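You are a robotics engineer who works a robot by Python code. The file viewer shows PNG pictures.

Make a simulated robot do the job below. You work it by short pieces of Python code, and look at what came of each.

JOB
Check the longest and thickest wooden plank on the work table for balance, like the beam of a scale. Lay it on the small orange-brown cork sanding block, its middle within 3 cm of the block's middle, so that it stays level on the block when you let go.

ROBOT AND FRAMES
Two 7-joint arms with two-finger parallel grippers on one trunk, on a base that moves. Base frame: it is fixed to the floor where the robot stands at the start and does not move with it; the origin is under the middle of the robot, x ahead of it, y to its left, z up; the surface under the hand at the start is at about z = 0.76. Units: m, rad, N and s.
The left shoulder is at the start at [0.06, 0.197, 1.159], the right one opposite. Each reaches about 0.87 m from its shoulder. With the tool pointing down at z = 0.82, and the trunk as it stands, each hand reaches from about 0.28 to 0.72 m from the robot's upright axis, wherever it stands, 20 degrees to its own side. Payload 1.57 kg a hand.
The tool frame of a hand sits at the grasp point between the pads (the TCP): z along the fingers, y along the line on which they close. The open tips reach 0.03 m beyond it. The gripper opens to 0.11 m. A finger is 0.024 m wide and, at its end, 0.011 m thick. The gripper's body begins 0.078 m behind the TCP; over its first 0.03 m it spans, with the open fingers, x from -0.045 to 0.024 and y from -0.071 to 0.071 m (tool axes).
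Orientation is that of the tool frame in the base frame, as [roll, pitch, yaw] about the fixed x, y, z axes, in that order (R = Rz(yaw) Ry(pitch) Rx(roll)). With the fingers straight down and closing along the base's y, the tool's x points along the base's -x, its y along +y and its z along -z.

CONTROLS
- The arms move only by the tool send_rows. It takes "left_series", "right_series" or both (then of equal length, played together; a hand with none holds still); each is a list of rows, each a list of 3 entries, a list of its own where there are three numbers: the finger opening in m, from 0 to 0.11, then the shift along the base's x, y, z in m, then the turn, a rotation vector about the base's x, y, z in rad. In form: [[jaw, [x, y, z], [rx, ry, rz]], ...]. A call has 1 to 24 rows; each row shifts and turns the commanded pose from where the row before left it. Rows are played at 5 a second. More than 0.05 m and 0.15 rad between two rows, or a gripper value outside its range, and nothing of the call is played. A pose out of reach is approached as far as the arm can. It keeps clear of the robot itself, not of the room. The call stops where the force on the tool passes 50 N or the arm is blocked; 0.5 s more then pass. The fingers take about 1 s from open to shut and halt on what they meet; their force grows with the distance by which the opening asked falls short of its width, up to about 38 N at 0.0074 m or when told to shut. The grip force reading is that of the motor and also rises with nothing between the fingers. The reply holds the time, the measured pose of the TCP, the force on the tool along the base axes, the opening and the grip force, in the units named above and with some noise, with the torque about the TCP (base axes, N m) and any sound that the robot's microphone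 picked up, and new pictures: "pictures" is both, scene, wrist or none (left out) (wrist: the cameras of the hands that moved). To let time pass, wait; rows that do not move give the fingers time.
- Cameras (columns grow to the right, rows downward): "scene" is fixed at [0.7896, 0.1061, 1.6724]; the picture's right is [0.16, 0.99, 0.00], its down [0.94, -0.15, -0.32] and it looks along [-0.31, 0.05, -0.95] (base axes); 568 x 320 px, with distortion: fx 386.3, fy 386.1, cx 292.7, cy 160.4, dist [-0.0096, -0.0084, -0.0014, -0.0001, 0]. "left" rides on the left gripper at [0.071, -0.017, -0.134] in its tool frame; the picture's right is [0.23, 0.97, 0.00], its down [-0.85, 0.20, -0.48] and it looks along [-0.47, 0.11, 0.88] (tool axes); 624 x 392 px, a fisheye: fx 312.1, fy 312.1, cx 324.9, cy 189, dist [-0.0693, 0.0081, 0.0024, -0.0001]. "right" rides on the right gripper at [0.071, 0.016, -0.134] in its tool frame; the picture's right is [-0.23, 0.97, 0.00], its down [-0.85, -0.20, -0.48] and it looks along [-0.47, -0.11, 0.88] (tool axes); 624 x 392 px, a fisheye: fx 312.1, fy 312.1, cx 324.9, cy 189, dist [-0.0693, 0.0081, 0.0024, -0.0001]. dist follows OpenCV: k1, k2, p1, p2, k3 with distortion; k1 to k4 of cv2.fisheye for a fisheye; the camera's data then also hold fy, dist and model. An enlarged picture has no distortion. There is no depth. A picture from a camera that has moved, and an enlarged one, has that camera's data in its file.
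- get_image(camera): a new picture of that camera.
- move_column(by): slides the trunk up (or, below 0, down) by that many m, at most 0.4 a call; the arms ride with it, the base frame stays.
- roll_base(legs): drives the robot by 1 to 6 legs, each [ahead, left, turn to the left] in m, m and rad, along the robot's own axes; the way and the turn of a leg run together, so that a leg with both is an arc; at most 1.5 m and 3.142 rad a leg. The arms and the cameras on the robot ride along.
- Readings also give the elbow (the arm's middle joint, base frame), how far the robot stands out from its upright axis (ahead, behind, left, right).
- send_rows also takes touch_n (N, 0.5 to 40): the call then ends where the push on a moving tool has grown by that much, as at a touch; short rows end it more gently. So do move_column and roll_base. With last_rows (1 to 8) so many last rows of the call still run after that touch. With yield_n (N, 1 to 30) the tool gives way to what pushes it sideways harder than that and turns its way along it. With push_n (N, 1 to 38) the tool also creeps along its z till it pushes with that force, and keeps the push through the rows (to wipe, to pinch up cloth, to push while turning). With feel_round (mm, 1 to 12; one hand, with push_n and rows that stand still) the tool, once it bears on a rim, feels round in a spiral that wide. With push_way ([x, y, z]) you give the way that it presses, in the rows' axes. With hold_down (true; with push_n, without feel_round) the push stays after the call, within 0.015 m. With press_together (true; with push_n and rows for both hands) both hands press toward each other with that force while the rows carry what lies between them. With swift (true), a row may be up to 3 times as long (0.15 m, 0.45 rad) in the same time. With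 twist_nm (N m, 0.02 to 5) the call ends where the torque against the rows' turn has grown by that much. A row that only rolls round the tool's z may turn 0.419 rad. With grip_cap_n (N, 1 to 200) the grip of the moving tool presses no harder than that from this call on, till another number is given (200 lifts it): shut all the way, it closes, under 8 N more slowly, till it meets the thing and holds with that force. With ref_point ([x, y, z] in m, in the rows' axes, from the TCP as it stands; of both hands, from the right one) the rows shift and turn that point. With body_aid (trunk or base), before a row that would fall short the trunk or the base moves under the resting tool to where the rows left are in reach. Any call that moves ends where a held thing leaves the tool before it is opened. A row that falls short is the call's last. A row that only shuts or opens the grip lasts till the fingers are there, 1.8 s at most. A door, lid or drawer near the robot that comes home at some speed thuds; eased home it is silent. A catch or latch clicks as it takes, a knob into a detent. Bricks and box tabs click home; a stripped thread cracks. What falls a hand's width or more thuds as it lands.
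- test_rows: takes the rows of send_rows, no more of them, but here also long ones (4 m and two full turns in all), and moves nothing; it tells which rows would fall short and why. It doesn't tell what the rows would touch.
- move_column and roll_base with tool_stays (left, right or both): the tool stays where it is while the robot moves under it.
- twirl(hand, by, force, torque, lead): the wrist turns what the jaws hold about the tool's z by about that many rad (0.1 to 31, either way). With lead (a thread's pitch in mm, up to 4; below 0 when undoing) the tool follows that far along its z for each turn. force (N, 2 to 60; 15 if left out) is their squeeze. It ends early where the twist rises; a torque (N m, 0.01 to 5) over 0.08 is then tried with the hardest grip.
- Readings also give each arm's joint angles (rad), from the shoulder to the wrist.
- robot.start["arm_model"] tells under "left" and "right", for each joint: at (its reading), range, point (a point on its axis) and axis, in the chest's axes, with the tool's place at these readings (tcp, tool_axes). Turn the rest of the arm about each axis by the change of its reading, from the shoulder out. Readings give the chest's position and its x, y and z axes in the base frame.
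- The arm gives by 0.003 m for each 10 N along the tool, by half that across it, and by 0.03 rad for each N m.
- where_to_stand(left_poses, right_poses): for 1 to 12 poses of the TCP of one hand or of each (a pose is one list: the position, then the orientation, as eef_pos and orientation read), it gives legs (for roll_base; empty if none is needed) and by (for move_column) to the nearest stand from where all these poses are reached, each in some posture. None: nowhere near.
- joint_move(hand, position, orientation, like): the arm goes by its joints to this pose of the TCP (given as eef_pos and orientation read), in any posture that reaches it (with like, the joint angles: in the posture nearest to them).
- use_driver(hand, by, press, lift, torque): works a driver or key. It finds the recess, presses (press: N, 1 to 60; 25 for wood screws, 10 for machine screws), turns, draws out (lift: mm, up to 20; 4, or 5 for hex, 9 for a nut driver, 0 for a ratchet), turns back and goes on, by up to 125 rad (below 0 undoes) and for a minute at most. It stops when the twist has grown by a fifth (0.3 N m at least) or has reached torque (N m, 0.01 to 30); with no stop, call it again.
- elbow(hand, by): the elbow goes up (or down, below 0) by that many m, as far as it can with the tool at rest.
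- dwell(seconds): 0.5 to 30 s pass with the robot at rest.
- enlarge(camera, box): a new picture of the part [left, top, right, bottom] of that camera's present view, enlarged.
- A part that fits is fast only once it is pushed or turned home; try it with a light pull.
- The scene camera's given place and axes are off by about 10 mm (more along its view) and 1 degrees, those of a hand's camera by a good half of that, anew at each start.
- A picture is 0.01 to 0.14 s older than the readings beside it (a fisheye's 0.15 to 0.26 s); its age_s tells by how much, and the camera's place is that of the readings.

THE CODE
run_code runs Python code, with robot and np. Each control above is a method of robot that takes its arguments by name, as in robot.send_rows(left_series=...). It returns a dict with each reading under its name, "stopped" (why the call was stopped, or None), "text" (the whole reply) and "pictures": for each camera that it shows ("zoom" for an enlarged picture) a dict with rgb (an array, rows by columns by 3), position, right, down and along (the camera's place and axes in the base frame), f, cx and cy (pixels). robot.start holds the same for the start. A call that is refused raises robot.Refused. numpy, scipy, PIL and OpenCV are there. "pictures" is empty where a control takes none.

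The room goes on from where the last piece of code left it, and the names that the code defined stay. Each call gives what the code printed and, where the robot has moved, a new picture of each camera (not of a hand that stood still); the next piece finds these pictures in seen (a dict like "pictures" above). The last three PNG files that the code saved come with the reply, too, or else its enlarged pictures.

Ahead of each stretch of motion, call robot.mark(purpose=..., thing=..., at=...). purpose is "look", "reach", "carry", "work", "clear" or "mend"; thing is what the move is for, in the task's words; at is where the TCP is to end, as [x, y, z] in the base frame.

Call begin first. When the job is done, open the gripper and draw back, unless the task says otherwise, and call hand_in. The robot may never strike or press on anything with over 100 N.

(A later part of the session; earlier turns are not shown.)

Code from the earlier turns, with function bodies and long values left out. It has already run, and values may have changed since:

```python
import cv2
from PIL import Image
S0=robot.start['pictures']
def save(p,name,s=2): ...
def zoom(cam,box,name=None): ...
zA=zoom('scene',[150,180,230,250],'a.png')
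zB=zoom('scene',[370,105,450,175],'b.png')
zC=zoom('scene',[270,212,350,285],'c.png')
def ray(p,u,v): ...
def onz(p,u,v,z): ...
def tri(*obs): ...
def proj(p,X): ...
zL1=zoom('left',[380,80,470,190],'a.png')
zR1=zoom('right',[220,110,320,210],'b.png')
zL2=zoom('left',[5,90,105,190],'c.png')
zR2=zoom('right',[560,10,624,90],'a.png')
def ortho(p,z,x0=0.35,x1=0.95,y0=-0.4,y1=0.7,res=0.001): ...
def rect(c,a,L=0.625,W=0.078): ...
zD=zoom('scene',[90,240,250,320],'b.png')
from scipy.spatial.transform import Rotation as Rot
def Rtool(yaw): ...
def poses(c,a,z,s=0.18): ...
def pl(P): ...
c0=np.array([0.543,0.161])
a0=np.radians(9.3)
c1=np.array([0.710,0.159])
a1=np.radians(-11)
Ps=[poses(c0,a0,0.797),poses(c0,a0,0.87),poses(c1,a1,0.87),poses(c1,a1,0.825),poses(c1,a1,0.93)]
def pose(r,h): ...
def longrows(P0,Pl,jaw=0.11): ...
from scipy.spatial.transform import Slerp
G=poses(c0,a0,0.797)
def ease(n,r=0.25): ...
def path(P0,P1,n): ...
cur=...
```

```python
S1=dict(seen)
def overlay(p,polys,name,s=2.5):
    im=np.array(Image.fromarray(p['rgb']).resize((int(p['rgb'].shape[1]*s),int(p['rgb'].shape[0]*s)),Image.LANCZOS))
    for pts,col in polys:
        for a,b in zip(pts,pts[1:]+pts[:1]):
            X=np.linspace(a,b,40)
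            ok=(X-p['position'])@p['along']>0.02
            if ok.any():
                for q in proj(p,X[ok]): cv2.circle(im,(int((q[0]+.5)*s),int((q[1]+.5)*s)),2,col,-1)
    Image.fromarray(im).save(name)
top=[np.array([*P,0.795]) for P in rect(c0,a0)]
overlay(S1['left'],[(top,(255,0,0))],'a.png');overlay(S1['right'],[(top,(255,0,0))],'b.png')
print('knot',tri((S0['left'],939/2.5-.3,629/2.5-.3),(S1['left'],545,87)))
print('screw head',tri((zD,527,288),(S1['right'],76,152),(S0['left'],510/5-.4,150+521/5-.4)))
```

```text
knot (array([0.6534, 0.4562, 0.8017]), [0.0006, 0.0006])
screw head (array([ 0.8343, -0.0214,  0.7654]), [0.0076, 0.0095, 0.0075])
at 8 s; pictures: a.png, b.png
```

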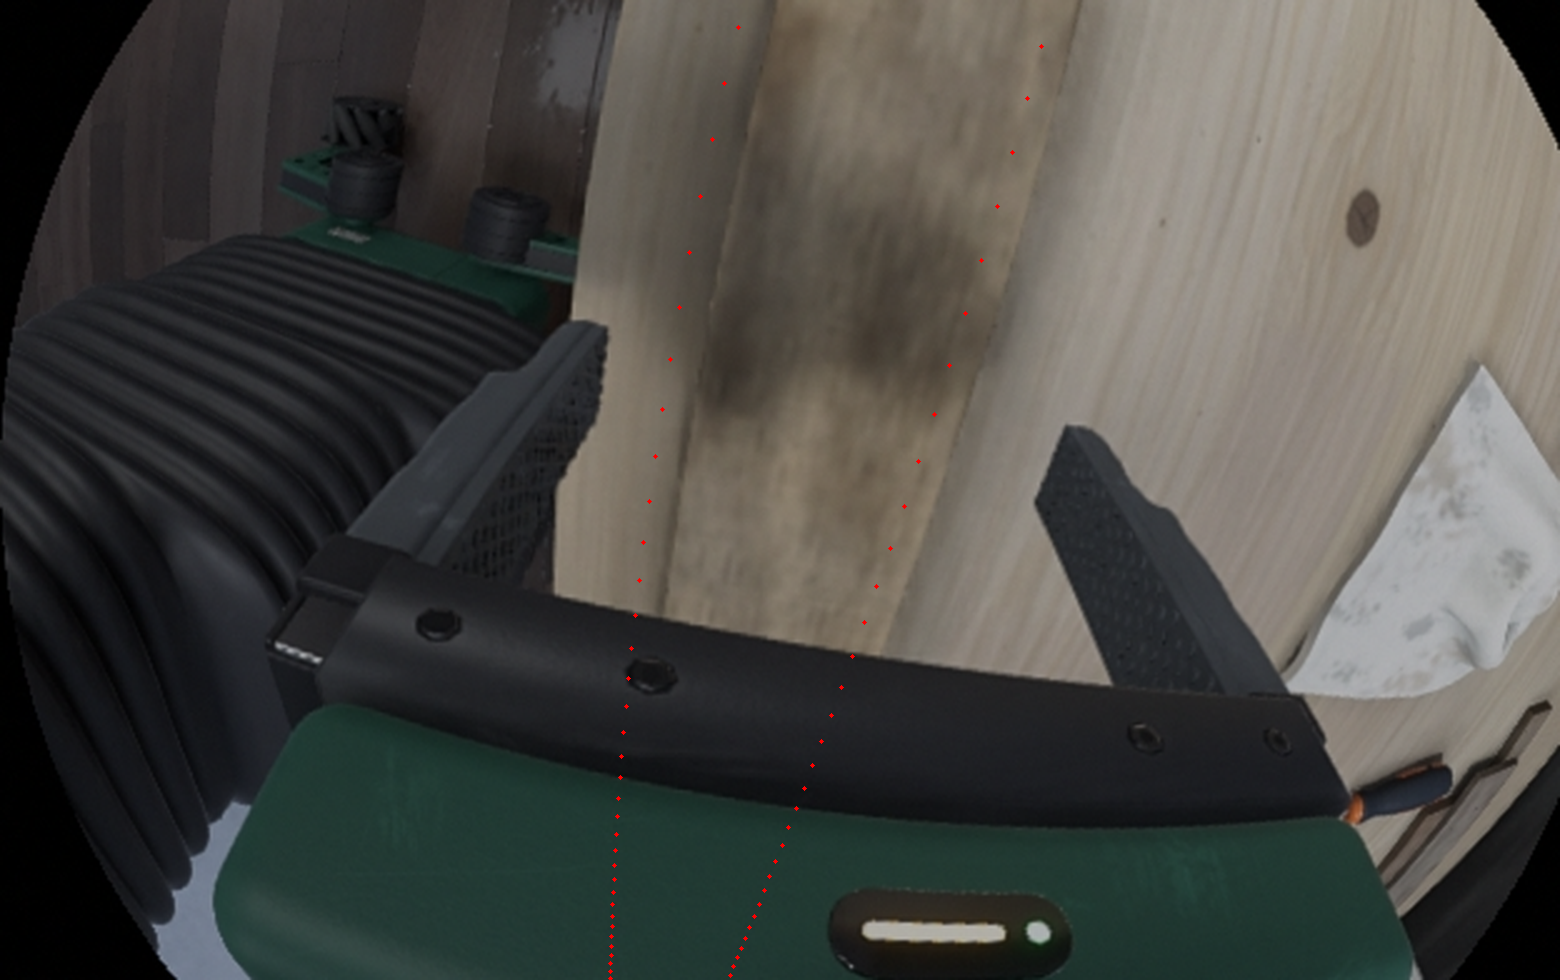

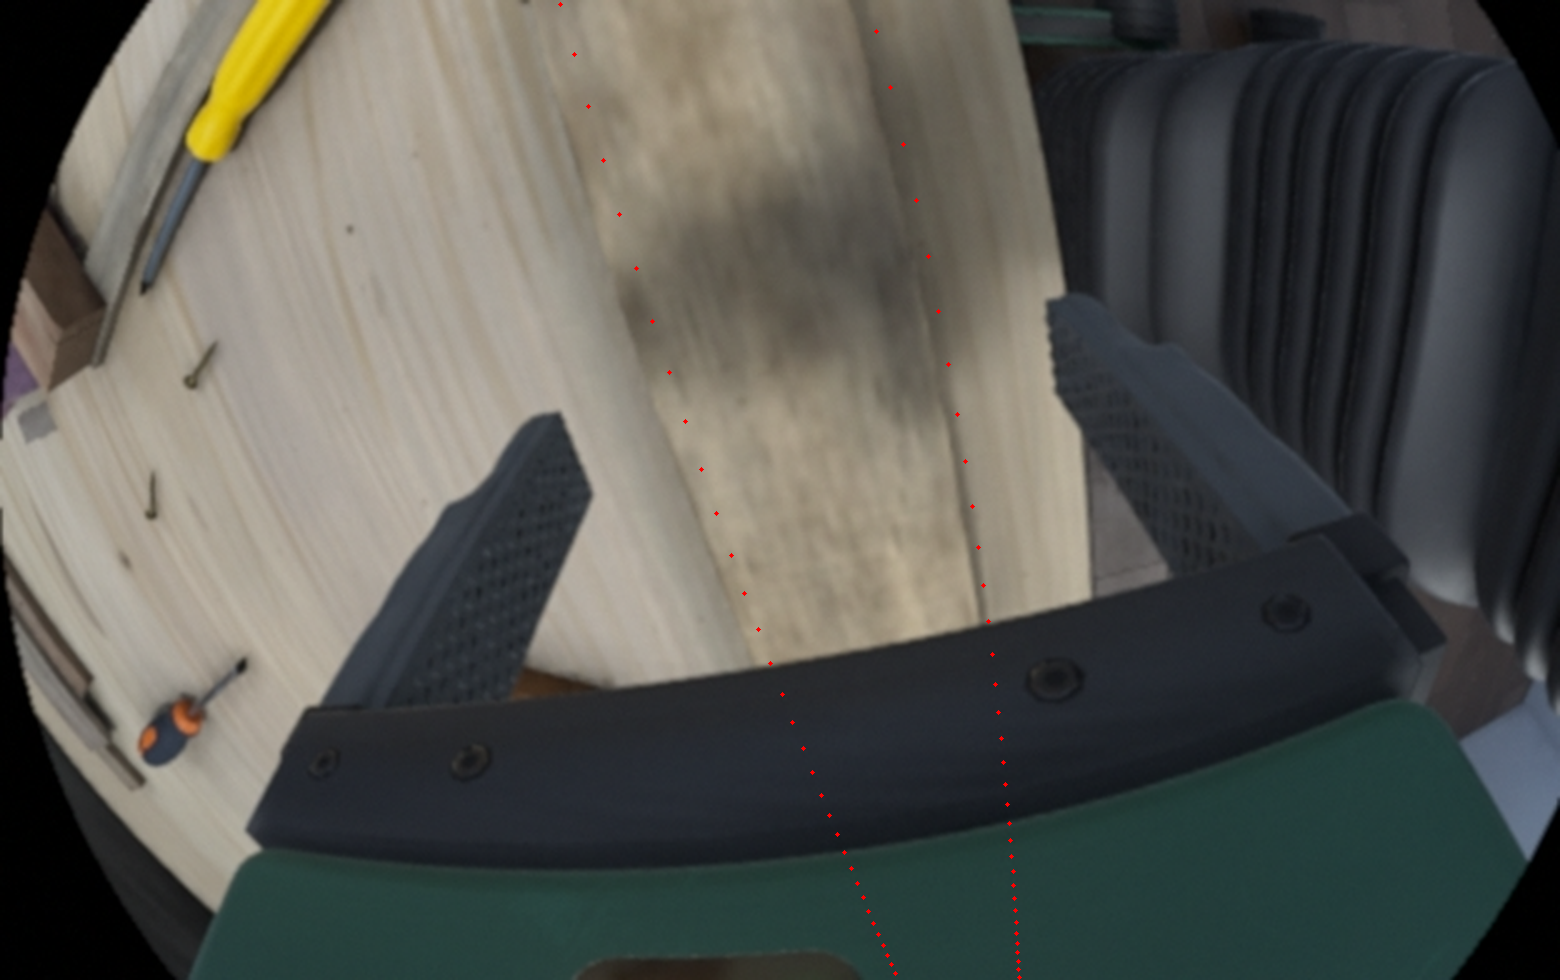

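```python
zL3=zoom('left',[215,40,455,260],'a.png')
zR3=zoom('right',[200,40,440,260],'b.png')
zS3=zoom('scene',[180,120,440,280],'c.png')
for h,pts in(('left',[(607,327),(1067,426),(1035,500)]),('right',[(560,412),(1046,300),(592,493)])):
    P,R_=pose(cur,h)
    for u,v in pts:
        o,d=ray(S1[h],u/2.5-.5,v/2.5-.5);o=R_.inv().apply(o-P);d=R_.inv().apply(d)
        print(h,o+d*(0.03-o[2])/d[2])
```

```text
a.png {'position': array([0.4864, 0.4071, 1.0007]), 'right': array([ 0.926 ,  0.3774, -0.0012]), 'down': array([ 0.3309, -0.8104,  0.4834]), 'along': array([ 0.1814, -0.4481, -0.8755]), 'f': 682.0, 'cx': 281.7, 'cy': 422.5, 'age_s': 0.185, 'rgb': (624, 624, 3)}
b.png {'position': array([ 0.5647, -0.0894,  1.0007]), 'right': array([-0.9975,  0.0712,  0.0005]), 'down': array([0.063 , 0.8782, 0.4741]), 'along': array([ 0.0333,  0.4729, -0.8805]), 'f': 683.0, 'cx': 326.6, 'cy': 421.5, 'age_s': 0.21, 'rgb': (624, 624, 3)}
c.png {'position': array([0.7896, 0.1061, 1.6724]), 'right': array([0.157 , 0.9876, 0.    ]), 'down': array([ 0.9363, -0.1489, -0.318 ]), 'along': array([-0.314 ,  0.0499, -0.9481]), 'f': 767.4, 'cx': 249.3, 'cy': 80.2, 'age_s': 0.113, 'rgb': (319, 568, 3)}
left [ 0.0099 -0.0499  0.03  ]
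left [0.0103 0.0604 0.03  ]
left [-0.011   0.0597  0.03  ]
right [ 0.0135 -0.0592  0.03  ]
right [0.0145 0.0564 0.03  ]
right [-0.0094 -0.0592  0.03  ]
at 8 s; pictures: a.png, b.png, c.png
```

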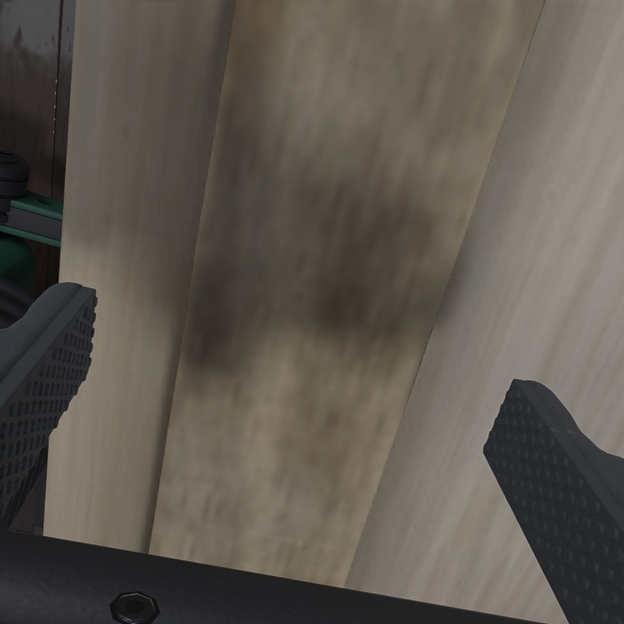

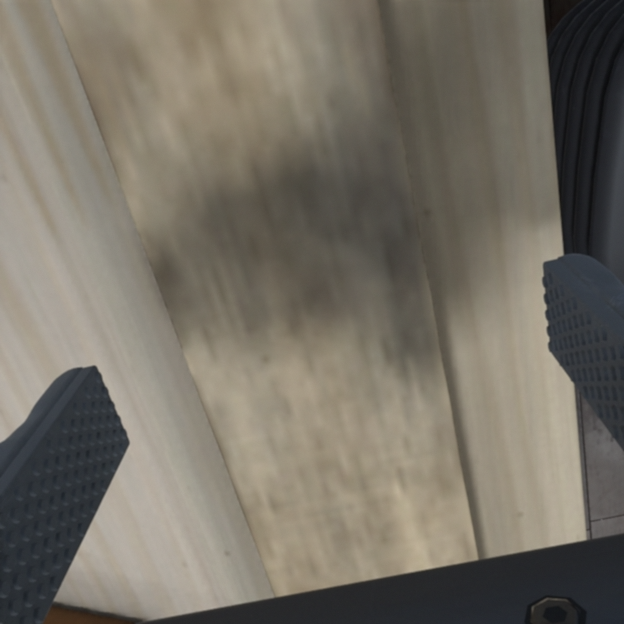

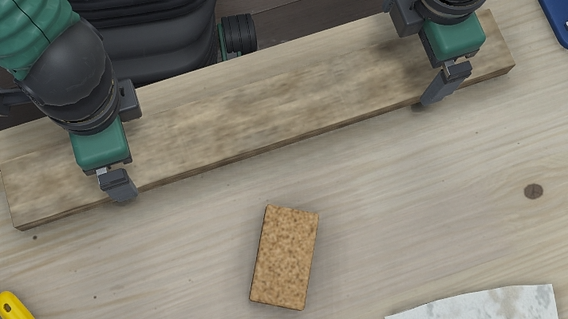

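```python
from scipy.optimize import least_squares
def corr(p,e):
    M=np.stack([p['right'],p['down'],p['along']],1); q=dict(p)
    q['position']=np.array(p['position'])+M@e[:3]; M2=M@Rot.from_rotvec(e[3:]).as_matrix()
    q['right'],q['down'],q['along']=M2.T; return q
cur1=cur
def unpack(x):
    return dict(s=x[0:6],l=x[6:12],r=x[12:18]),x[18:24],x[24],x[25:31].reshape(3,2),x[31:33],x[33:36]
def res(x):
    E,(cx,cy,a,L_,W_,T_),zt,pts,(ed,ea),(fw,fg,fz)=unpack(x)
    u=np.array([-np.sin(a),np.cos(a),0]);w=np.array([np.cos(a),np.sin(a),0]);c=np.array([cx,cy,zt])
    C=lambda n:c+w*W_/2*(1 if n[0]=='F' else -1)+u*L_/2*(1 if n[1]=='L' else -1)+np.array([0,0,T_ if n[2]=='t' else 0])
    out=[]
    def pt(k,p,uv,X,sg=0.001):
        o,d=ray(corr(p,E[k]),*uv);v=X-o;out.extend((v-d*(v@d))/sg)
    def ln(k,p,uv,X,D,sg=0.001):
        o,d=ray(corr(p,E[k]),*uv);n=np.cross(d,D);out.append((X-o)@n/np.linalg.norm(n)/sg)
    for k,p,uv,n,sg in [('s',zA,(179,101),'NRt',1),('s',zA,(213,247),'FRt',1),('s',zA,(233,255),'FRb',1),('s',zB,(300,88),'NLt',1),('s',zB,(359,216),'FLt',1),('s',zB,(338,237),'FLb',1),
        ('l',zL1,(350,189),'NLt',1),('l',zL1,(272,536),'FLt',1),('l',zL1,(300,156),'NLb',1),('r',zR1,(178,252),'NRt',1),('r',zR1,(351,547),'FRt',1),('r',zR1,(214,195),'NRb',1),
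        ('l',zL2,(130,506),'NRt',1.5),('l',zL2,(179,577),'FRt',1.5),('l',zL2,(168,498),'NRb',2),('r',zR2,(506,414),'NLt',1.5),('r',zR2,(467,536),'FLt',1.5),('r',zR2,(452,428),'NLb',3)]:
        pt(k,p,uv,C(n),sg*.001)
    for k,p,uv,n in [('l',zL3,(235,0),'NLt'),('l',zL3,(149,553),'NLt'),('l',zL3,(545,0),'FLt'),('l',zL3,(344,587),'FLt'),('r',zR3,(56,10),'FLt'),('r',zR3,(275,597),'FLt'),('r',zR3,(378,5),'NLt'),('r',zR3,(479,558),'NLt')]:
        ln(k,p,uv,C(n),u)
    for k,p,uv in [('l',zL3,(75,5)),('l',zL3,(43,535)),('r',zR3,(544,5)),('r',zR3,(587,538)),('s',zA,(0,83)),('s',zA,(265,0)),('s',zB,(0,112)),('s',zB,(240,39))]:
        ln(k,p,uv,np.array([ed,0,zt]),np.array([-np.sin(ea),np.cos(ea),0]),0.0015)
    q=lambda a,b,s=2.5:(a/s-.3,b/s-.3)
    for k,p,uv,i in [('s',zS3,(534,191),0),('l',S0['left'],q(939,629),0),('r',S0['right'],q(1497,358),0),('l',S1['left'],q(1363,218),0),
        ('s',zC,(78,213),1),('r',S1['right'],q(350,229),1),('r',S0['right'],q(856,562),1),('s',zC,(248,38),2),('r',zR3,(227,552),2)]:
        pt(k,p,uv,np.array([*pts[i],zt]),0.0015)
    for k,h,p,uv,sx,sy in [('l','left',zL3,(96,290),1,-1),('l','left',zL3,(514,379),1,1),('l','left',zL3,(484,450),-1,1),('r','right',zR3,(96,366),1,-1),('r','right',zR3,(129,441),-1,-1),('r','right',zR3,(543,263),1,1),('r','right',zR3,(550,348),-1,1)]:
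        P,R_=pose(cur1,h);pt(k,p,uv,P+R_.apply([sx*fw,sy*fg,fz]),0.0007)
    out.extend(E['s']/np.array([.01,.01,.015,.017,.017,.017]))
    for k in 'lr': out.extend(E[k]/np.array([.005,.005,.007,.01,.01,.01]))
    out.extend([(zt-.76)/.006,(fw-.011)/.002,(fg-.056)/.001,(fz-.03)/.002])
    return np.array(out)
x0=np.r_[np.zeros(18),.545,.16,a0,.625,.078,.035,.76,.677,.468,.73,.05,.64,.15,.49,a0,.011,.056,.03]
sol=least_squares(res,x0,loss='soft_l1',x_scale=0.01)
E,PK,zt,*rest=unpack(sol.x);print(E,PK,np.degrees(PK[2]),zt,rest)
print(np.round(sol.fun,1))
print(np.sqrt(np.diag(np.linalg.inv(sol.jac.T@sol.jac)))[18:25])
for h in(.025,.035):
    B=np.array([onz(corr(zC,E['s']),u,v,zt+h) for u,v in[(246,46),(362,67),(328,279),(208,256)]]);print(B,B.mean(0))
```

```text
{'s': array([-0.0225,  0.0067, -0.0066, -0.0005,  0.0187, -0.0028]), 'l': array([-0.0045, -0.0018, -0.0017,  0.0001, -0.0055,  0.0053]), 'r': array([ 0.002 , -0.0005,  0.0078, -0.0097, -0.0045,  0.0077])} [0.5478 0.158  0.1644 0.628  0.0787 0.0344] 9.421688398756354 0.7581407747797697 [array([[ 0.6861,  0.4663],
       [ 0.7262, -0.0667],
       [ 0.6415,  0.1388]]), array([0.4835, 0.1648]), array([0.0111, 0.055 , 0.0294])]
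[ -0.5   0.3   0.    0.3   0.8  -0.3   0.7  -0.1  -0.1   0.1  -0.1  -0.1
   0.1   0.5   0.2  -0.1   0.3   0.2   0.3   0.1   0.1   0.2  -0.8  -0.3
  -0.   -0.2  -0.1  -0.2  -0.3   0.   -0.2  -0.1  -0.1  -0.   -0.6   0.2
  -1.   -0.5   0.3   0.2   0.1   0.    1.3   1.   -0.9  -0.1   0.5   0.6
   0.1   0.1   0.1  -0.2  -1.1  -1.4   0.2  -0.3   0.   -0.6  -0.   -1.
   0.4   0.5  -0.   -0.1   0.3   0.1  -0.3   0.    0.3  -0.2  -0.3  -0.4
  -0.1  -0.2   0.4   0.    0.3  -0.    0.2   0.2   0.    0.2   1.5 -71.8
   3.1  -0.6   0.4  -0.4  -0.2   0.8  -0.2  -3.5  -4.6   0.2   9.7  12.3
  12.5  -0.2  -0.1   0.1   0.4   0.1   0.2   0.3   0.3   0.   -0.3  -0.1
  -0.1  -0.4  -0.3  -0.3   0.   -0.2  -0.1  -0.2   0.2   0.2  -2.2   0.7
  -0.4  -0.    1.1  -0.2  -0.9  -0.4  -0.2   0.   -0.5   0.5   0.4  -0.1
   1.1  -1.   -0.5   0.8  -0.3   0.   -1.   -0.3]
[0.0006 0.0008 0.0021 0.0028 0.0008 0.0013 0.003 ]
[[0.6549 0.1423 0.7831]
 [0.6756 0.2013 0.7831]
 [0.7788 0.1637 0.7831]
 [0.7579 0.105  0.7831]] [0.7168 0.1531 0.7831]
[[0.6564 0.1416 0.7931]
 [0.6769 0.1999 0.7931]
 [0.779  0.1628 0.7931]
 [0.7583 0.1048 0.7931]] [0.7176 0.1523 0.7931]
at 8 s; pictures: none, as the robot has not moved
```

```python
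def res2(x):
    r=res(x);E,_,zt,pts,*_=unpack(x)
    o,d=ray(corr(zD,E['s']),445,120);v=np.array([*pts[1],zt])-o;r[82:85]=(v-d*(v@d))/.0015
    r[94:97]=0
    return r
sol=least_squares(res2,sol.x,loss='soft_l1',x_scale=0.01)
E,PK,zt,*rest=unpack(sol.x);print(E,PK,np.degrees(PK[2]),zt,rest)
print(np.abs(sol.fun).max(),np.round(sol.fun[-22:],1))
for h in(.025,.035):
    B=np.array([onz(corr(zC,E['s']),u,v,zt+h) for u,v in[(246,46),(362,67),(328,279),(208,256)]]);print(B.mean(0))
```

```text
{'s': array([-0.0026,  0.002 , -0.0066, -0.004 ,  0.0003, -0.0013]), 'l': array([-0.0046, -0.0021, -0.0019, -0.001 , -0.0051,  0.0057]), 'r': array([ 0.0016, -0.0005,  0.0083, -0.0088, -0.0019,  0.0084])} [0.5474 0.1587 0.1642 0.6261 0.0784 0.0339] 9.40726224406696 0.7597333563127924 [array([[ 0.6851,  0.4661],
       [ 0.7254, -0.0667],
       [ 0.6462,  0.1486]]), array([0.4834, 0.1631]), array([0.0111, 0.055 , 0.0296])]
1.381659244276597 [-0.3  0.2 -0.4 -0.2  0.  -0.1 -0.9 -0.4 -0.3 -0.1 -0.5  0.6  0.3 -0.1
  1.2 -0.9 -0.2  0.8 -0.   0.  -1.  -0.2]
[0.716  0.1566 0.7847]
[0.7169 0.156  0.7947]
at 8 s; pictures: none, as the robot has not moved
```

```python
c0=PK[:2].copy();a0=PK[2];c1=np.array([0.7165,0.1563])
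G=poses(c0,a0,0.7965)
def brief(r):
    print('t',r['time'],'stopped',r['stopped'])
    for h in('left','right'):
        print(h,*[np.round(r[h+k],4) for k in('_eef_pos','_orientation','_force','_moment','_grip_width','_gripper_force')])
robot.mark(purpose="reach",thing="longest and thickest wooden plank",at=list(map(float,G[0][0])))
L=longrows(pose(cur,'left'),path(pose(cur,'left'),G[0],7));R=longrows(pose(cur,'right'),path(pose(cur,'right'),G[1],7))
cur=robot.send_rows(left_series=L,right_series=R);brief(cur)
err=[np.linalg.norm(pose(cur,h)[0]-g[0]) for h,g in zip(('left','right'),G)];print(err)
if cur['stopped'] is None and max(err)<0.005 and max(np.linalg.norm(cur[h+'_force']) for h in('left','right'))<4:
    Z=[[0.0,[0,0,0],[0,0,0]]]
    cur=robot.send_rows(left_series=Z,right_series=Z);print(cur['text'])
```

```text
t 9.7 stopped None
left [0.5176 0.3346 0.7972] [-3.14  -0.002  1.728] [-0.8  0.   0.2] [ 0.02  0.02 -0.01] 0.1099 0.1
right [ 0.5792 -0.0191  0.7946] [ 3.138  0.009 -1.405] [ 0.6 -1.  -0.4] [0.02 0.   0.01] 0.1098 0.1
[np.float64(0.0018438973407319621), np.float64(0.0030379779191517164)]
time: 10.9
left_eef_pos: [0.5182, 0.3363, 0.7972]
left_orientation: [-3.138, 0.002, 1.74]
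left_force: [2.9, 0.8, -0.4]
left_mean force: [0.39, 0.16, 0.99]
left_moment: [-0.07, 0.52, 0.05]
left_grip_width: 0.0799
left_gripper_force: 37.4
left_joint angles: [0.475, 0.852, 0.087, 2.087, -0.311, 0.213, -1.518]
left_elbow: [0.4178, 0.3136, 1.3381]
right_eef_pos: [0.5787, -0.0189, 0.7942]
right_orientation: [3.137, 0.003, -1.403]
right_force: [-3.3, 0.2, 2.9]
right_mean force: [-0.8, -0.06, 0.64]
right_moment: [0.47, -0.19, 0.05]
right_grip_width: 0.0798
right_gripper_force: 37.6
right_joint angles: [-0.255, 0.963, 0.209, 1.798, -0.419, 0.424, -0.974]
right_elbow: [0.4542, -0.1215, 1.3081]
left joints allow a turn about the tool's z of: [2.269, -5.934]
right joints allow a turn about the tool's z of: [1.571, -2.618]
trunk travel left (down, up): [-0.654, 0.336]
robot x, y, heading: [0.1312, 0.0024, -0.001]
stands out: [0.508, 0.313, 0.427, 0.278]
chest position: [0.1318, 0.0018, 1.1577]
chest axes: [[1.0, 0.0031, -0.002], [-0.0031, 1.0, -0.0012], [0.002, 0.0012, 1.0]]
at 11 s; pictures: scene, right, left
```

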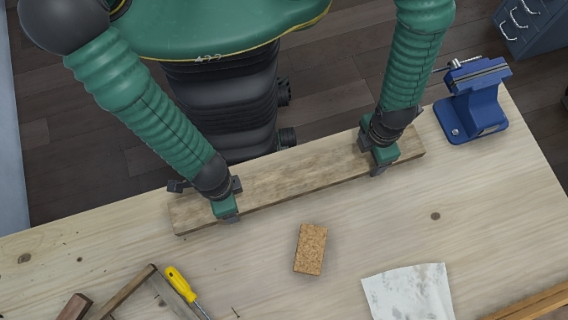

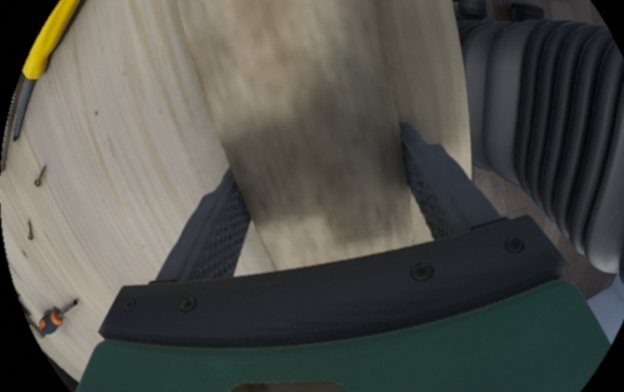

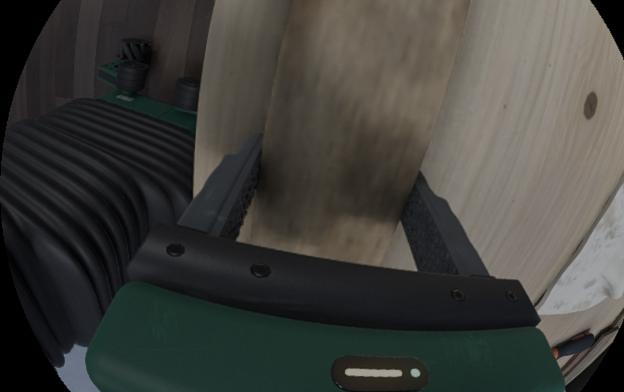

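```python
grip=cur
zA2=zoom('scene',[150,180,230,250],'b.png');zB2=zoom('scene',[370,105,450,175],'c.png')
pR=corr(S0['right'],E['r'])
s=8;im=np.array(Image.fromarray(pR['rgb'][140:250,430:540]).resize((880,880),Image.LANCZOS))
for h,col in((0,(0,0,255)),(.025,(255,0,0)),(.04,(0,255,0))):
    B=np.array([onz(corr(zC,E['s']),u,v,zt+.03) for u,v in[(246,46),(362,67),(328,279),(208,256)]]);B[:,2]=zt+h
    cv2.polylines(im,[((proj(pR,B)+.5-[430,140])*s).astype(np.int32)],True,col,1)
Image.fromarray(im).save('a.png')
def rigid(r,c,steps):
    out=[]
    for h in('left','right'):
        P,R_=pose(r,h);c3=np.array([c[0],c[1],0])
        out.append(longrows((P,R_),[(c3+Rot.from_euler('z',da).apply(P-c3)+d,Rot.from_euler('z',da)*R_) for d,da in steps],0.0))
    return out
n=20
sxy=np.r_[np.zeros(4),ease(16,.3)]
sz=np.r_[ease(8,.35),np.ones(12)]*0.085-np.r_[np.zeros(14),ease(6,.4)]*0.03
steps=[(np.r_[(c1-c0)*a,z],(a1-a0)*a) for a,z in zip(sxy,sz)]
L,R=rigid(cur,c0,steps)
print(robot.test_rows(left_series=L,right_series=R)['text'])
```

```text
b.png {'position': array([0.7896, 0.1061, 1.6724]), 'right': array([0.157 , 0.9876, 0.    ]), 'down': array([ 0.9363, -0.1489, -0.318 ]), 'along': array([-0.314 ,  0.0499, -0.9481]), 'f': 1751.7, 'cx': 750.6, 'cy': -89.2, 'age_s': 0.112, 'rgb': (319, 568, 3)}
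c.png {'position': array([0.7896, 0.1061, 1.6724]), 'right': array([0.157 , 0.9876, 0.    ]), 'down': array([ 0.9363, -0.1489, -0.318 ]), 'along': array([-0.314 ,  0.0499, -0.9481]), 'f': 1758.0, 'cx': -250.8, 'cy': 252.1, 'age_s': 0.112, 'rgb': (319, 568, 3)}
every row is in reach
at 11 s; pictures: scene, b.png, c.png, a.png
```

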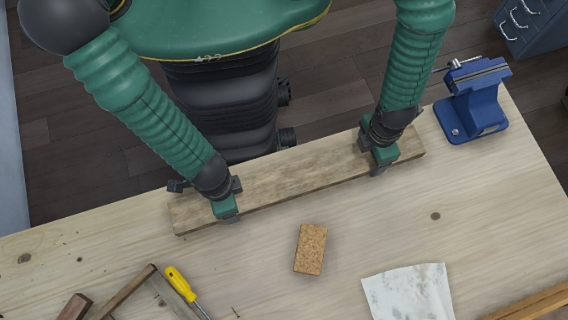

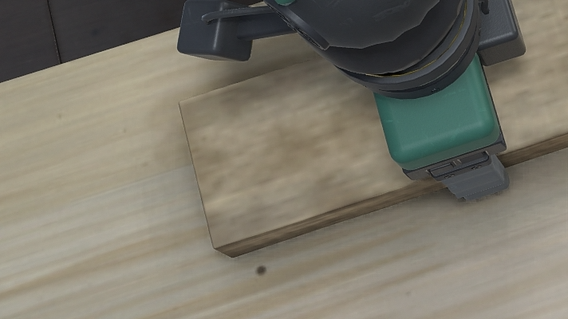

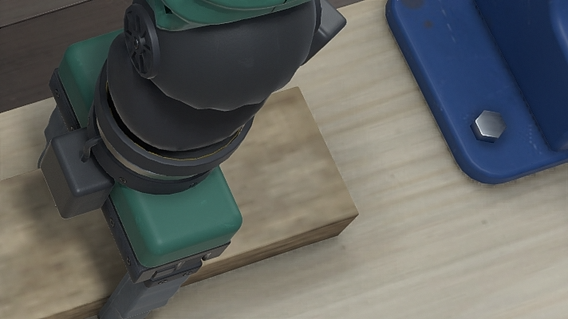

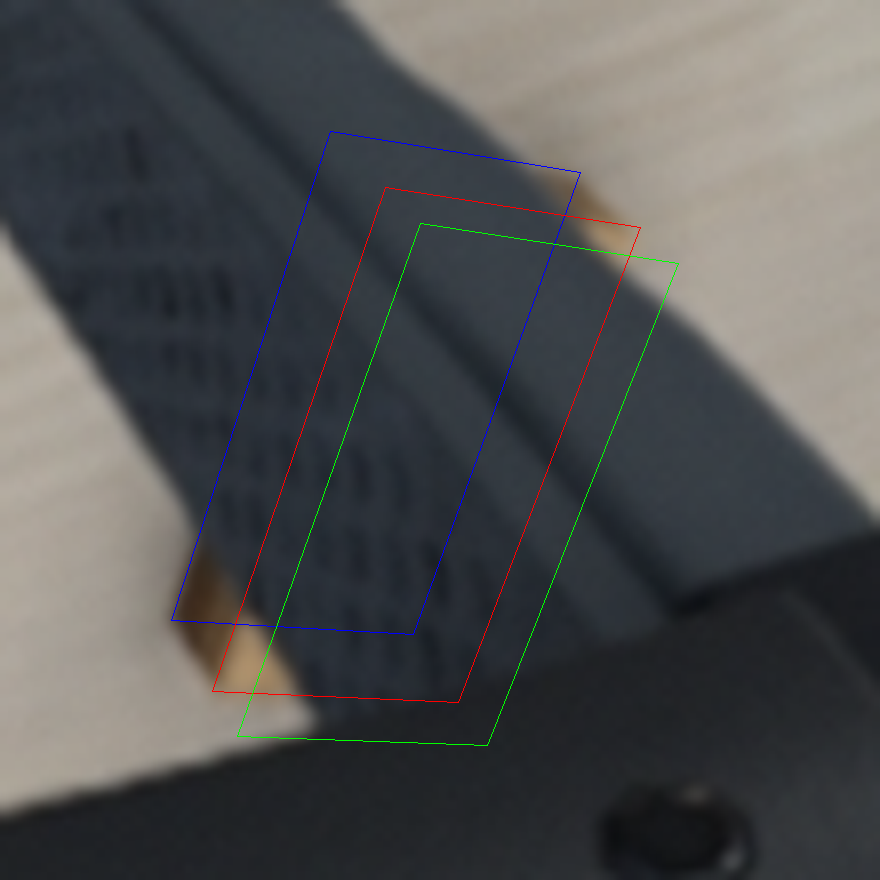

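```python
c1=np.array([0.716,0.1566])
sz=np.r_[ease(8,.35),np.ones(12)]*0.07-np.r_[np.zeros(14),ease(6,.4)]*0.025
steps=[(np.r_[(c1-c0)*a,z],(a1-a0)*a) for a,z in zip(sxy,sz)]
L,R=rigid(cur,c0,steps+steps[-1:]*3)
robot.mark(purpose="carry",thing="wooden plank onto the cork sanding block",at=list(map(float,poses(c1,a1,0.822)[0][0])))
cur=robot.send_rows(left_series=L,right_series=R);print(cur['text'])
zA3=zoom('scene',[150,215,250,285],'a.png');zB3=zoom('scene',[390,215,490,285],'b.png');zC3=zoom('scene',[270,212,350,285],'c.png')
```

```text
time: 15.6
left_eef_pos: [0.7505, 0.3325, 0.8389]
left_orientation: [-3.139, -0.003, 1.38]
left_force: [0.2, 2.4, -3.8]
left_mean force: [1.07, 3.21, -3.2]
left_moment: [0.58, 0.02, 0.21]
left_grip_width: 0.0798
left_gripper_force: 37.6
left_joint angles: [0.374, 1.211, 0.298, 1.011, -0.346, 0.96, -1.826]
left_elbow: [0.4755, 0.2996, 1.2336]
right_eef_pos: [0.684, -0.0214, 0.8381]
right_orientation: [3.141, -0.003, -1.761]
right_force: [-1.0, -2.7, -5.2]
right_mean force: [-0.79, -3.36, -5.26]
right_moment: [-0.67, -0.02, -0.2]
right_grip_width: 0.0797
right_gripper_force: 38.2
right_joint angles: [-0.202, 1.037, 0.215, 1.379, -0.274, 0.752, -0.86]
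right_elbow: [0.4684, -0.1311, 1.2875]
left joints allow a turn about the tool's z of: [1.396, -5.411]
right joints allow a turn about the tool's z of: [2.094, -2.443]
trunk travel left (down, up): [-0.654, 0.336]
robot x, y, heading: [0.1313, 0.0024, -0.001]
stands out: [0.681, 0.313, 0.426, 0.275]
chest position: [0.1347, 0.0028, 1.1568]
chest axes: [[1.0, 0.0031, -0.0043], [-0.0031, 1.0, -0.0016], [0.0043, 0.0016, 1.0]]
a.png {'position': array([0.7896, 0.1061, 1.6724]), 'right': array([0.157 , 0.9876, 0.    ]), 'down': array([ 0.9363, -0.1489, -0.318 ]), 'along': array([-0.314 ,  0.0499, -0.9481]), 'f': 1745.5, 'cx': 703.9, 'cy': -247.1, 'age_s': 0.1, 'rgb': (319, 568, 3)}
b.png {'position': array([0.7896, 0.1061, 1.6724]), 'right': array([0.157 , 0.9876, 0.    ]), 'down': array([ 0.9363, -0.1489, -0.318 ]), 'along': array([-0.314 ,  0.0499, -0.9481]), 'f': 1741.3, 'cx': -382.9, 'cy': -246.9, 'age_s': 0.1, 'rgb': (319, 568, 3)}
c.png {'position': array([0.7896, 0.1061, 1.6724]), 'right': array([0.157 , 0.9876, 0.    ]), 'down': array([ 0.9363, -0.1489, -0.318 ]), 'along': array([-0.314 ,  0.0499, -0.9481]), 'f': 1679.6, 'cx': 208.5, 'cy': -224.7, 'age_s': 0.1, 'rgb': (319, 568, 3)}
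at 16 s; pictures: scene, right, left, a.png, b.png, c.png
```

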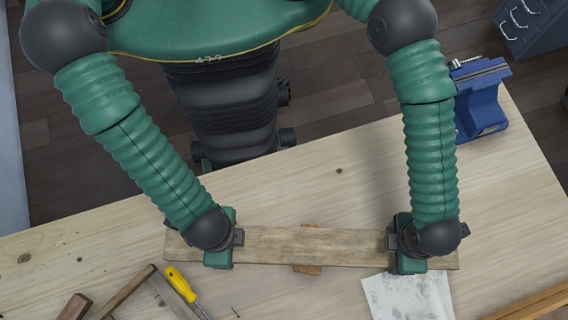

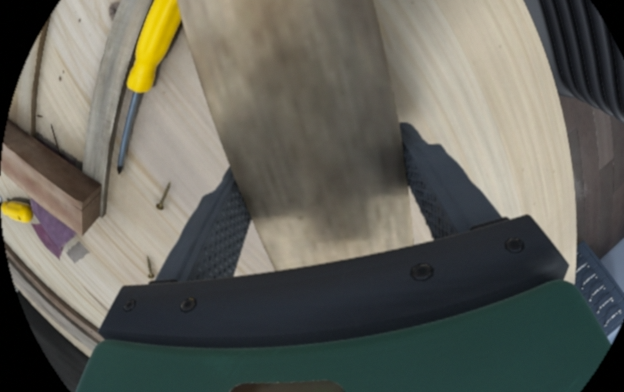

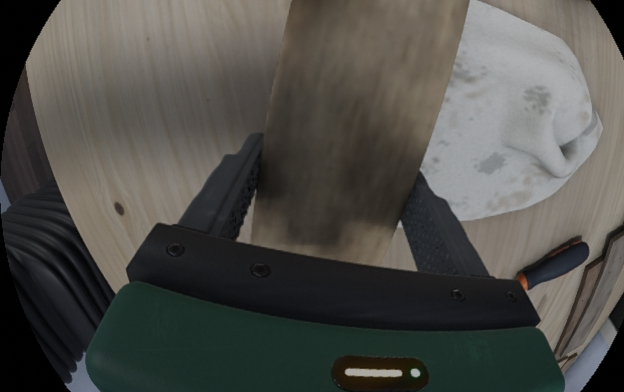

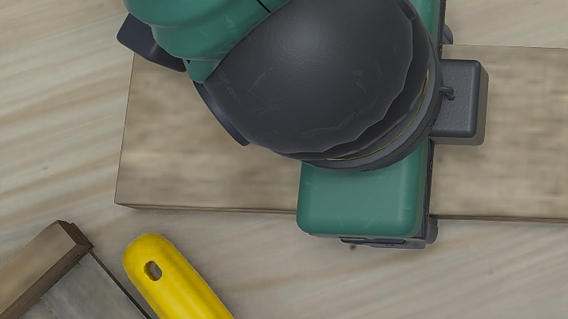

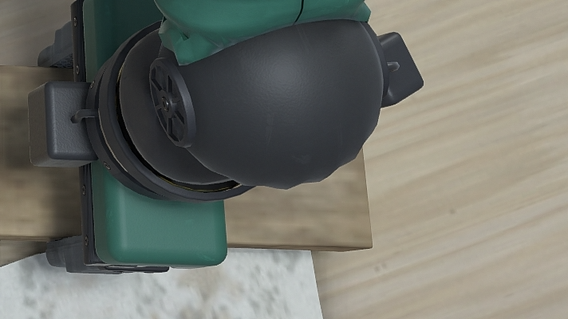

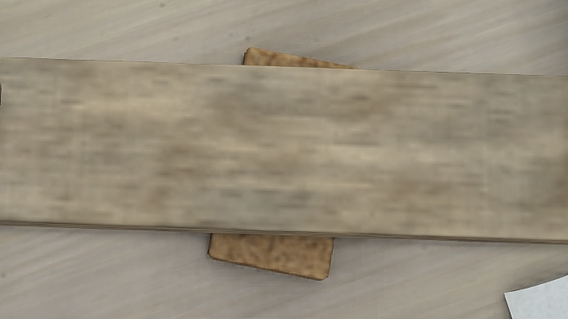

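```python
ds=[robot.dwell(seconds=0.7) for _ in range(3)]
def com(ds,a):
    u=np.array([-np.sin(a),np.cos(a),0]);w=np.array([np.cos(a),np.sin(a),0])
    for r in ds:
        mid=(pose(r,'left')[0]+pose(r,'right')[0])/2
        F=sum(np.array(r[h+'_mean force']) for h in('left','right'))
        M=sum(np.array(r[h+'_moment'])+np.cross(pose(r,h)[0]-mid,r[h+'_mean force']) for h in('left','right'))
        print(r['left_mean force'],r['right_mean force'],r['left_moment'],r['right_moment'],'F',F,'along',M@w/F[2],'across',-M@u/F[2],'mid',mid)
com(ds,a1);cur=ds[-1]
ztop=zt+PK[5]+0.0428
for p,u,v in[(zA3,115,203),(zB3,372,247),(zC3,0,57),(zC3,567,75),(zC3,0,220),(zC3,567,238),(zA3,134,53),(zB3,364,150)]:
    print(onz(corr(p,E['s']),u,v,ztop))
```

```text
[0.35, 3.23, -3.1] [-1.13, -3.44, -4.95] [-0.13, 0.2, 0.05] [-0.17, -0.07, -0.03] F [-0.78 -0.21 -8.05] along -0.0014512271505550272 across 0.0089818672827426 mid [0.7174 0.1556 0.8384]
[0.47, 3.52, -3.36] [-0.52, -3.22, -5.44] [-0.43, 0.27, -0.01] [0.02, -0.15, 0.02] F [-0.05  0.3  -8.8 ] along 0.006020229693189849 across 0.004725492999950204 mid [0.7174 0.1556 0.8384]
[0.55, 3.65, -3.25] [-0.6, -3.26, -4.94] [-0.32, 0.1, -0.1] [-0.08, 0.0, -0.02] F [-0.05  0.39 -8.19] along 0.013297892816797219 across 0.0028717538439087618 mid [0.7174 0.1556 0.8384]
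[ 0.6944 -0.1599  0.8364]
[0.8121 0.4562 0.8364]
[0.6485 0.0207 0.8364]
[0.7014 0.2988 0.8364]
[0.7269 0.0115 0.8364]
[0.7781 0.2814 0.8364]
[ 0.6256 -0.1473  0.8364]
[0.7688 0.4653 0.8364]
at 18 s; pictures: scene
```

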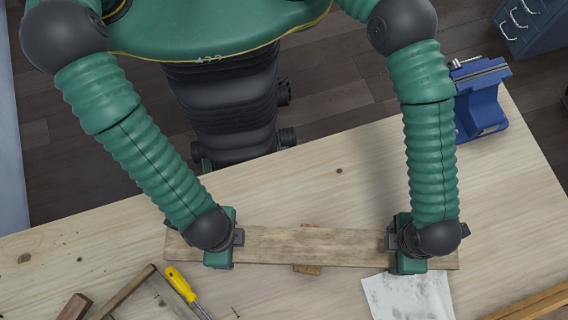

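```python
rows=[[0.0,[0,0,-d],[0,0,0]] for d in [.003,.004,.003,.002,.0015]+[.001]*12]
robot.mark(purpose="carry",thing="wooden plank onto the cork sanding block",at=[0.7505,0.3325,0.821])
cur=robot.send_rows(left_series=rows,right_series=rows,touch_n=3.5);print(cur['text'])
d=robot.dwell(seconds=0.6);com([d],a1);cur=d;brief(d)
```

```text
time: 20.1
left_eef_pos: [0.7505, 0.332, 0.8254]
left_orientation: [-3.141, -0.011, 1.382]
left_force: [0.5, 4.7, -0.1]
left_moment: [-0.44, 0.21, -0.05]
left_grip_width: 0.0799
left_gripper_force: 38.2
left_joint angles: [0.367, 1.243, 0.29, 0.995, -0.353, 0.939, -1.822]
left_elbow: [0.4774, 0.3, 1.2283]
right_eef_pos: [0.6834, -0.021, 0.8243]
right_orientation: [3.141, -0.001, -1.761]
right_force: [-1.5, -5.5, 0.3]
right_moment: [0.49, -0.11, 0.09]
right_grip_width: 0.0798
right_gripper_force: 37.9
right_joint angles: [-0.208, 1.075, 0.211, 1.358, -0.279, 0.735, -0.86]
right_elbow: [0.4735, -0.1303, 1.2758]
left joints allow a turn about the tool's z of: [1.396, -5.411]
right joints allow a turn about the tool's z of: [2.094, -2.618]
trunk travel left (down, up): [-0.654, 0.336]
robot x, y, heading: [0.1312, 0.0024, -0.001]
stands out: [0.681, 0.313, 0.425, 0.275]
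chest position: [0.1337, 0.0002, 1.1581]
chest axes: [[1.0, 0.0031, -0.0031], [-0.0031, 1.0, -0.0011], [0.0031, 0.0011, 1.0]]
stopped in row 9 (left hand): the force on the tool changed by as much as was asked; the commanded pose now lies on the row's line, as far along as the tool got
[0.53, 3.1, 0.0] [-1.32, -3.84, -0.59] [-0.42, 0.23, 0.03] [0.23, -0.15, 0.02] F [-0.79 -0.74 -0.59] along 0.1671887538910264 across 0.07273264296548698 mid [0.717  0.1555 0.8248]
t 20.7 stopped None
left [0.7506 0.332  0.8252] [-3.141 -0.011  1.382] [ 1.4  4.5 -0.3] [-0.42  0.23  0.03] 0.0799 38.5
right [ 0.6835 -0.021   0.8244] [ 3.141  0.001 -1.759] [-1.4 -4.4 -1.1] [ 0.23 -0.15  0.02] 0.0798 38.1
at 21 s; pictures: scene, right, left
```

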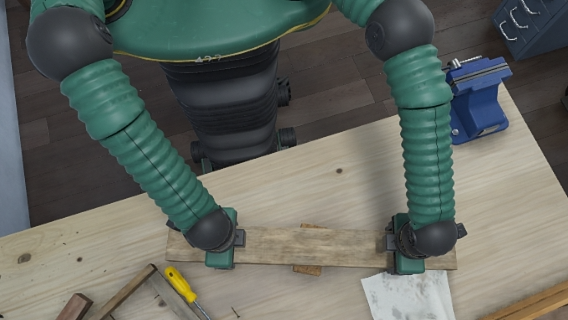

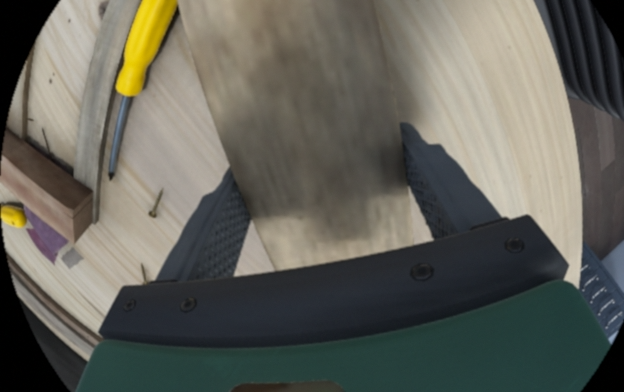

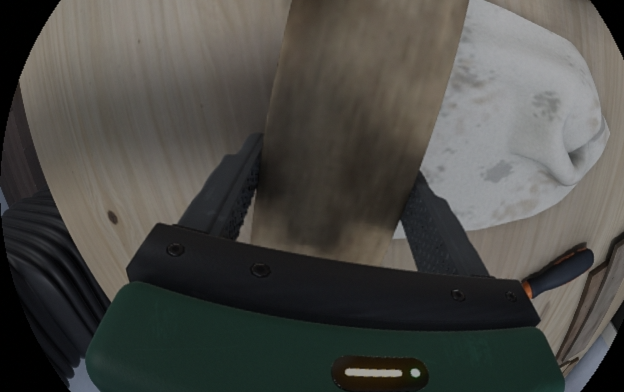

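```python
robot.mark(purpose="clear",thing="wooden plank",at=[0.62,0.35,0.97])
Z=[[0.11,[0,0,0],[0,0,0]]]
held=dict(seen)
cur=robot.send_rows(left_series=Z,right_series=Z);brief(cur)
```

```text
t 21.5 stopped None
left [0.7505 0.3321 0.8251] [3.14  0.    1.383] [-1.3 -0.4 -0.5] [0.02 0.01 0.01] 0.1097 0.1
right [ 0.6834 -0.0192  0.824 ] [ 3.14   0.007 -1.759] [-0.2  0.6 -0.1] [-0.03 -0.02  0.  ] 0.1099 0.0
at 21 s; pictures: scene, right, left
```

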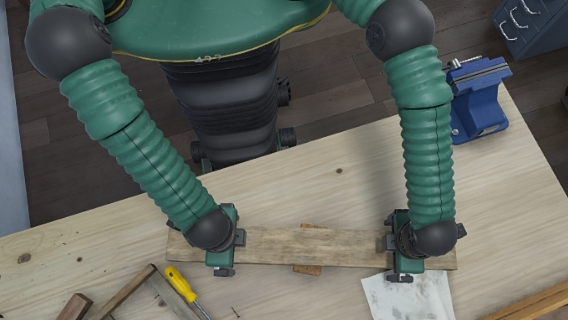

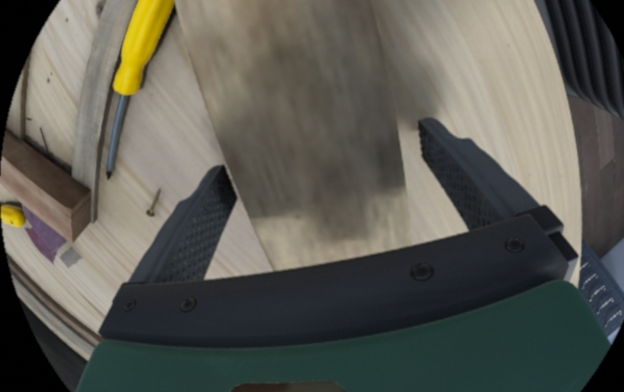

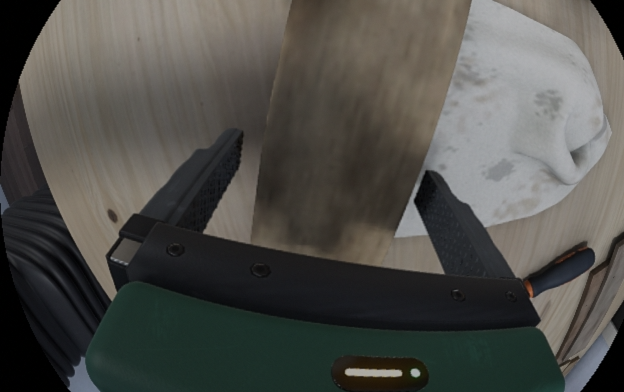

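```python
sz=np.r_[ease(10,.3),1,1]*0.14; sx=np.r_[np.zeros(5),ease(7,.4)]
def back(h,dx):
    P,R_=pose(cur,h);return longrows((P,R_),[(P+[dx*a,0,z],R_) for a,z in zip(sx,sz)])
L,R=back('left',-0.13),back('right',-0.11)
robot.mark(purpose="clear",thing="wooden plank",at=[0.62,0.332,0.965])
cur=robot.send_rows(left_series=L,right_series=R);print(cur['text'])
zA4=zoom('scene',[150,215,250,285],'a.png');zB4=zoom('scene',[390,215,490,285],'b.png');zC4=zoom('scene',[270,212,350,285],'c.png')
```

```text
time: 24.3
left_eef_pos: [0.6202, 0.334, 0.9645]
left_orientation: [3.139, 0.0, 1.383]
left_force: [0.6, -0.3, 0.1]
left_moment: [-0.02, 0.0, -0.01]
left_grip_width: 0.1097
left_gripper_force: 0.2
left_joint angles: [0.576, 0.611, 0.36, 1.756, -0.279, 0.822, -1.848]
left_elbow: [0.3678, 0.2998, 1.394]
right_eef_pos: [0.5741, -0.0204, 0.964]
right_orientation: [3.14, 0.008, -1.76]
right_force: [-0.6, 0.2, -1.2]
right_moment: [-0.01, 0.01, 0.0]
right_grip_width: 0.1099
right_gripper_force: 0.1
right_joint angles: [-0.185, 0.525, 0.297, 1.892, -0.208, 0.747, -0.784]
right_elbow: [0.3709, -0.1522, 1.4098]
left joints allow a turn about the tool's z of: [1.745, -5.76]
right joints allow a turn about the tool's z of: [1.571, -2.967]
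trunk travel left (down, up): [-0.654, 0.336]
robot x, y, heading: [0.1312, 0.0024, -0.001]
stands out: [0.563, 0.313, 0.428, 0.274]
chest position: [0.1331, 0.0008, 1.1577]
chest axes: [[1.0, 0.0032, -0.0024], [-0.0032, 1.0, -0.0012], [0.0024, 0.0012, 1.0]]
a.png {'position': array([0.7896, 0.1061, 1.6724]), 'right': array([0.157 , 0.9876, 0.    ]), 'down': array([ 0.9363, -0.1489, -0.318 ]), 'along': array([-0.314 ,  0.0499, -0.9481]), 'f': 1745.5, 'cx': 703.9, 'cy': -247.1, 'age_s': 0.113, 'rgb': (319, 568, 3)}
b.png {'position': array([0.7896, 0.1061, 1.6724]), 'right': array([0.157 , 0.9876, 0.    ]), 'down': array([ 0.9363, -0.1489, -0.318 ]), 'along': array([-0.314 ,  0.0499, -0.9481]), 'f': 1741.3, 'cx': -382.9, 'cy': -246.9, 'age_s': 0.113, 'rgb': (319, 568, 3)}
c.png {'position': array([0.7896, 0.1061, 1.6724]), 'right': array([0.157 , 0.9876, 0.    ]), 'down': array([ 0.9363, -0.1489, -0.318 ]), 'along': array([-0.314 ,  0.0499, -0.9481]), 'f': 1679.6, 'cx': 208.5, 'cy': -224.7, 'age_s': 0.113, 'rgb': (319, 568, 3)}
at 24 s; pictures: scene, right, left, a.png, b.png, c.png
```

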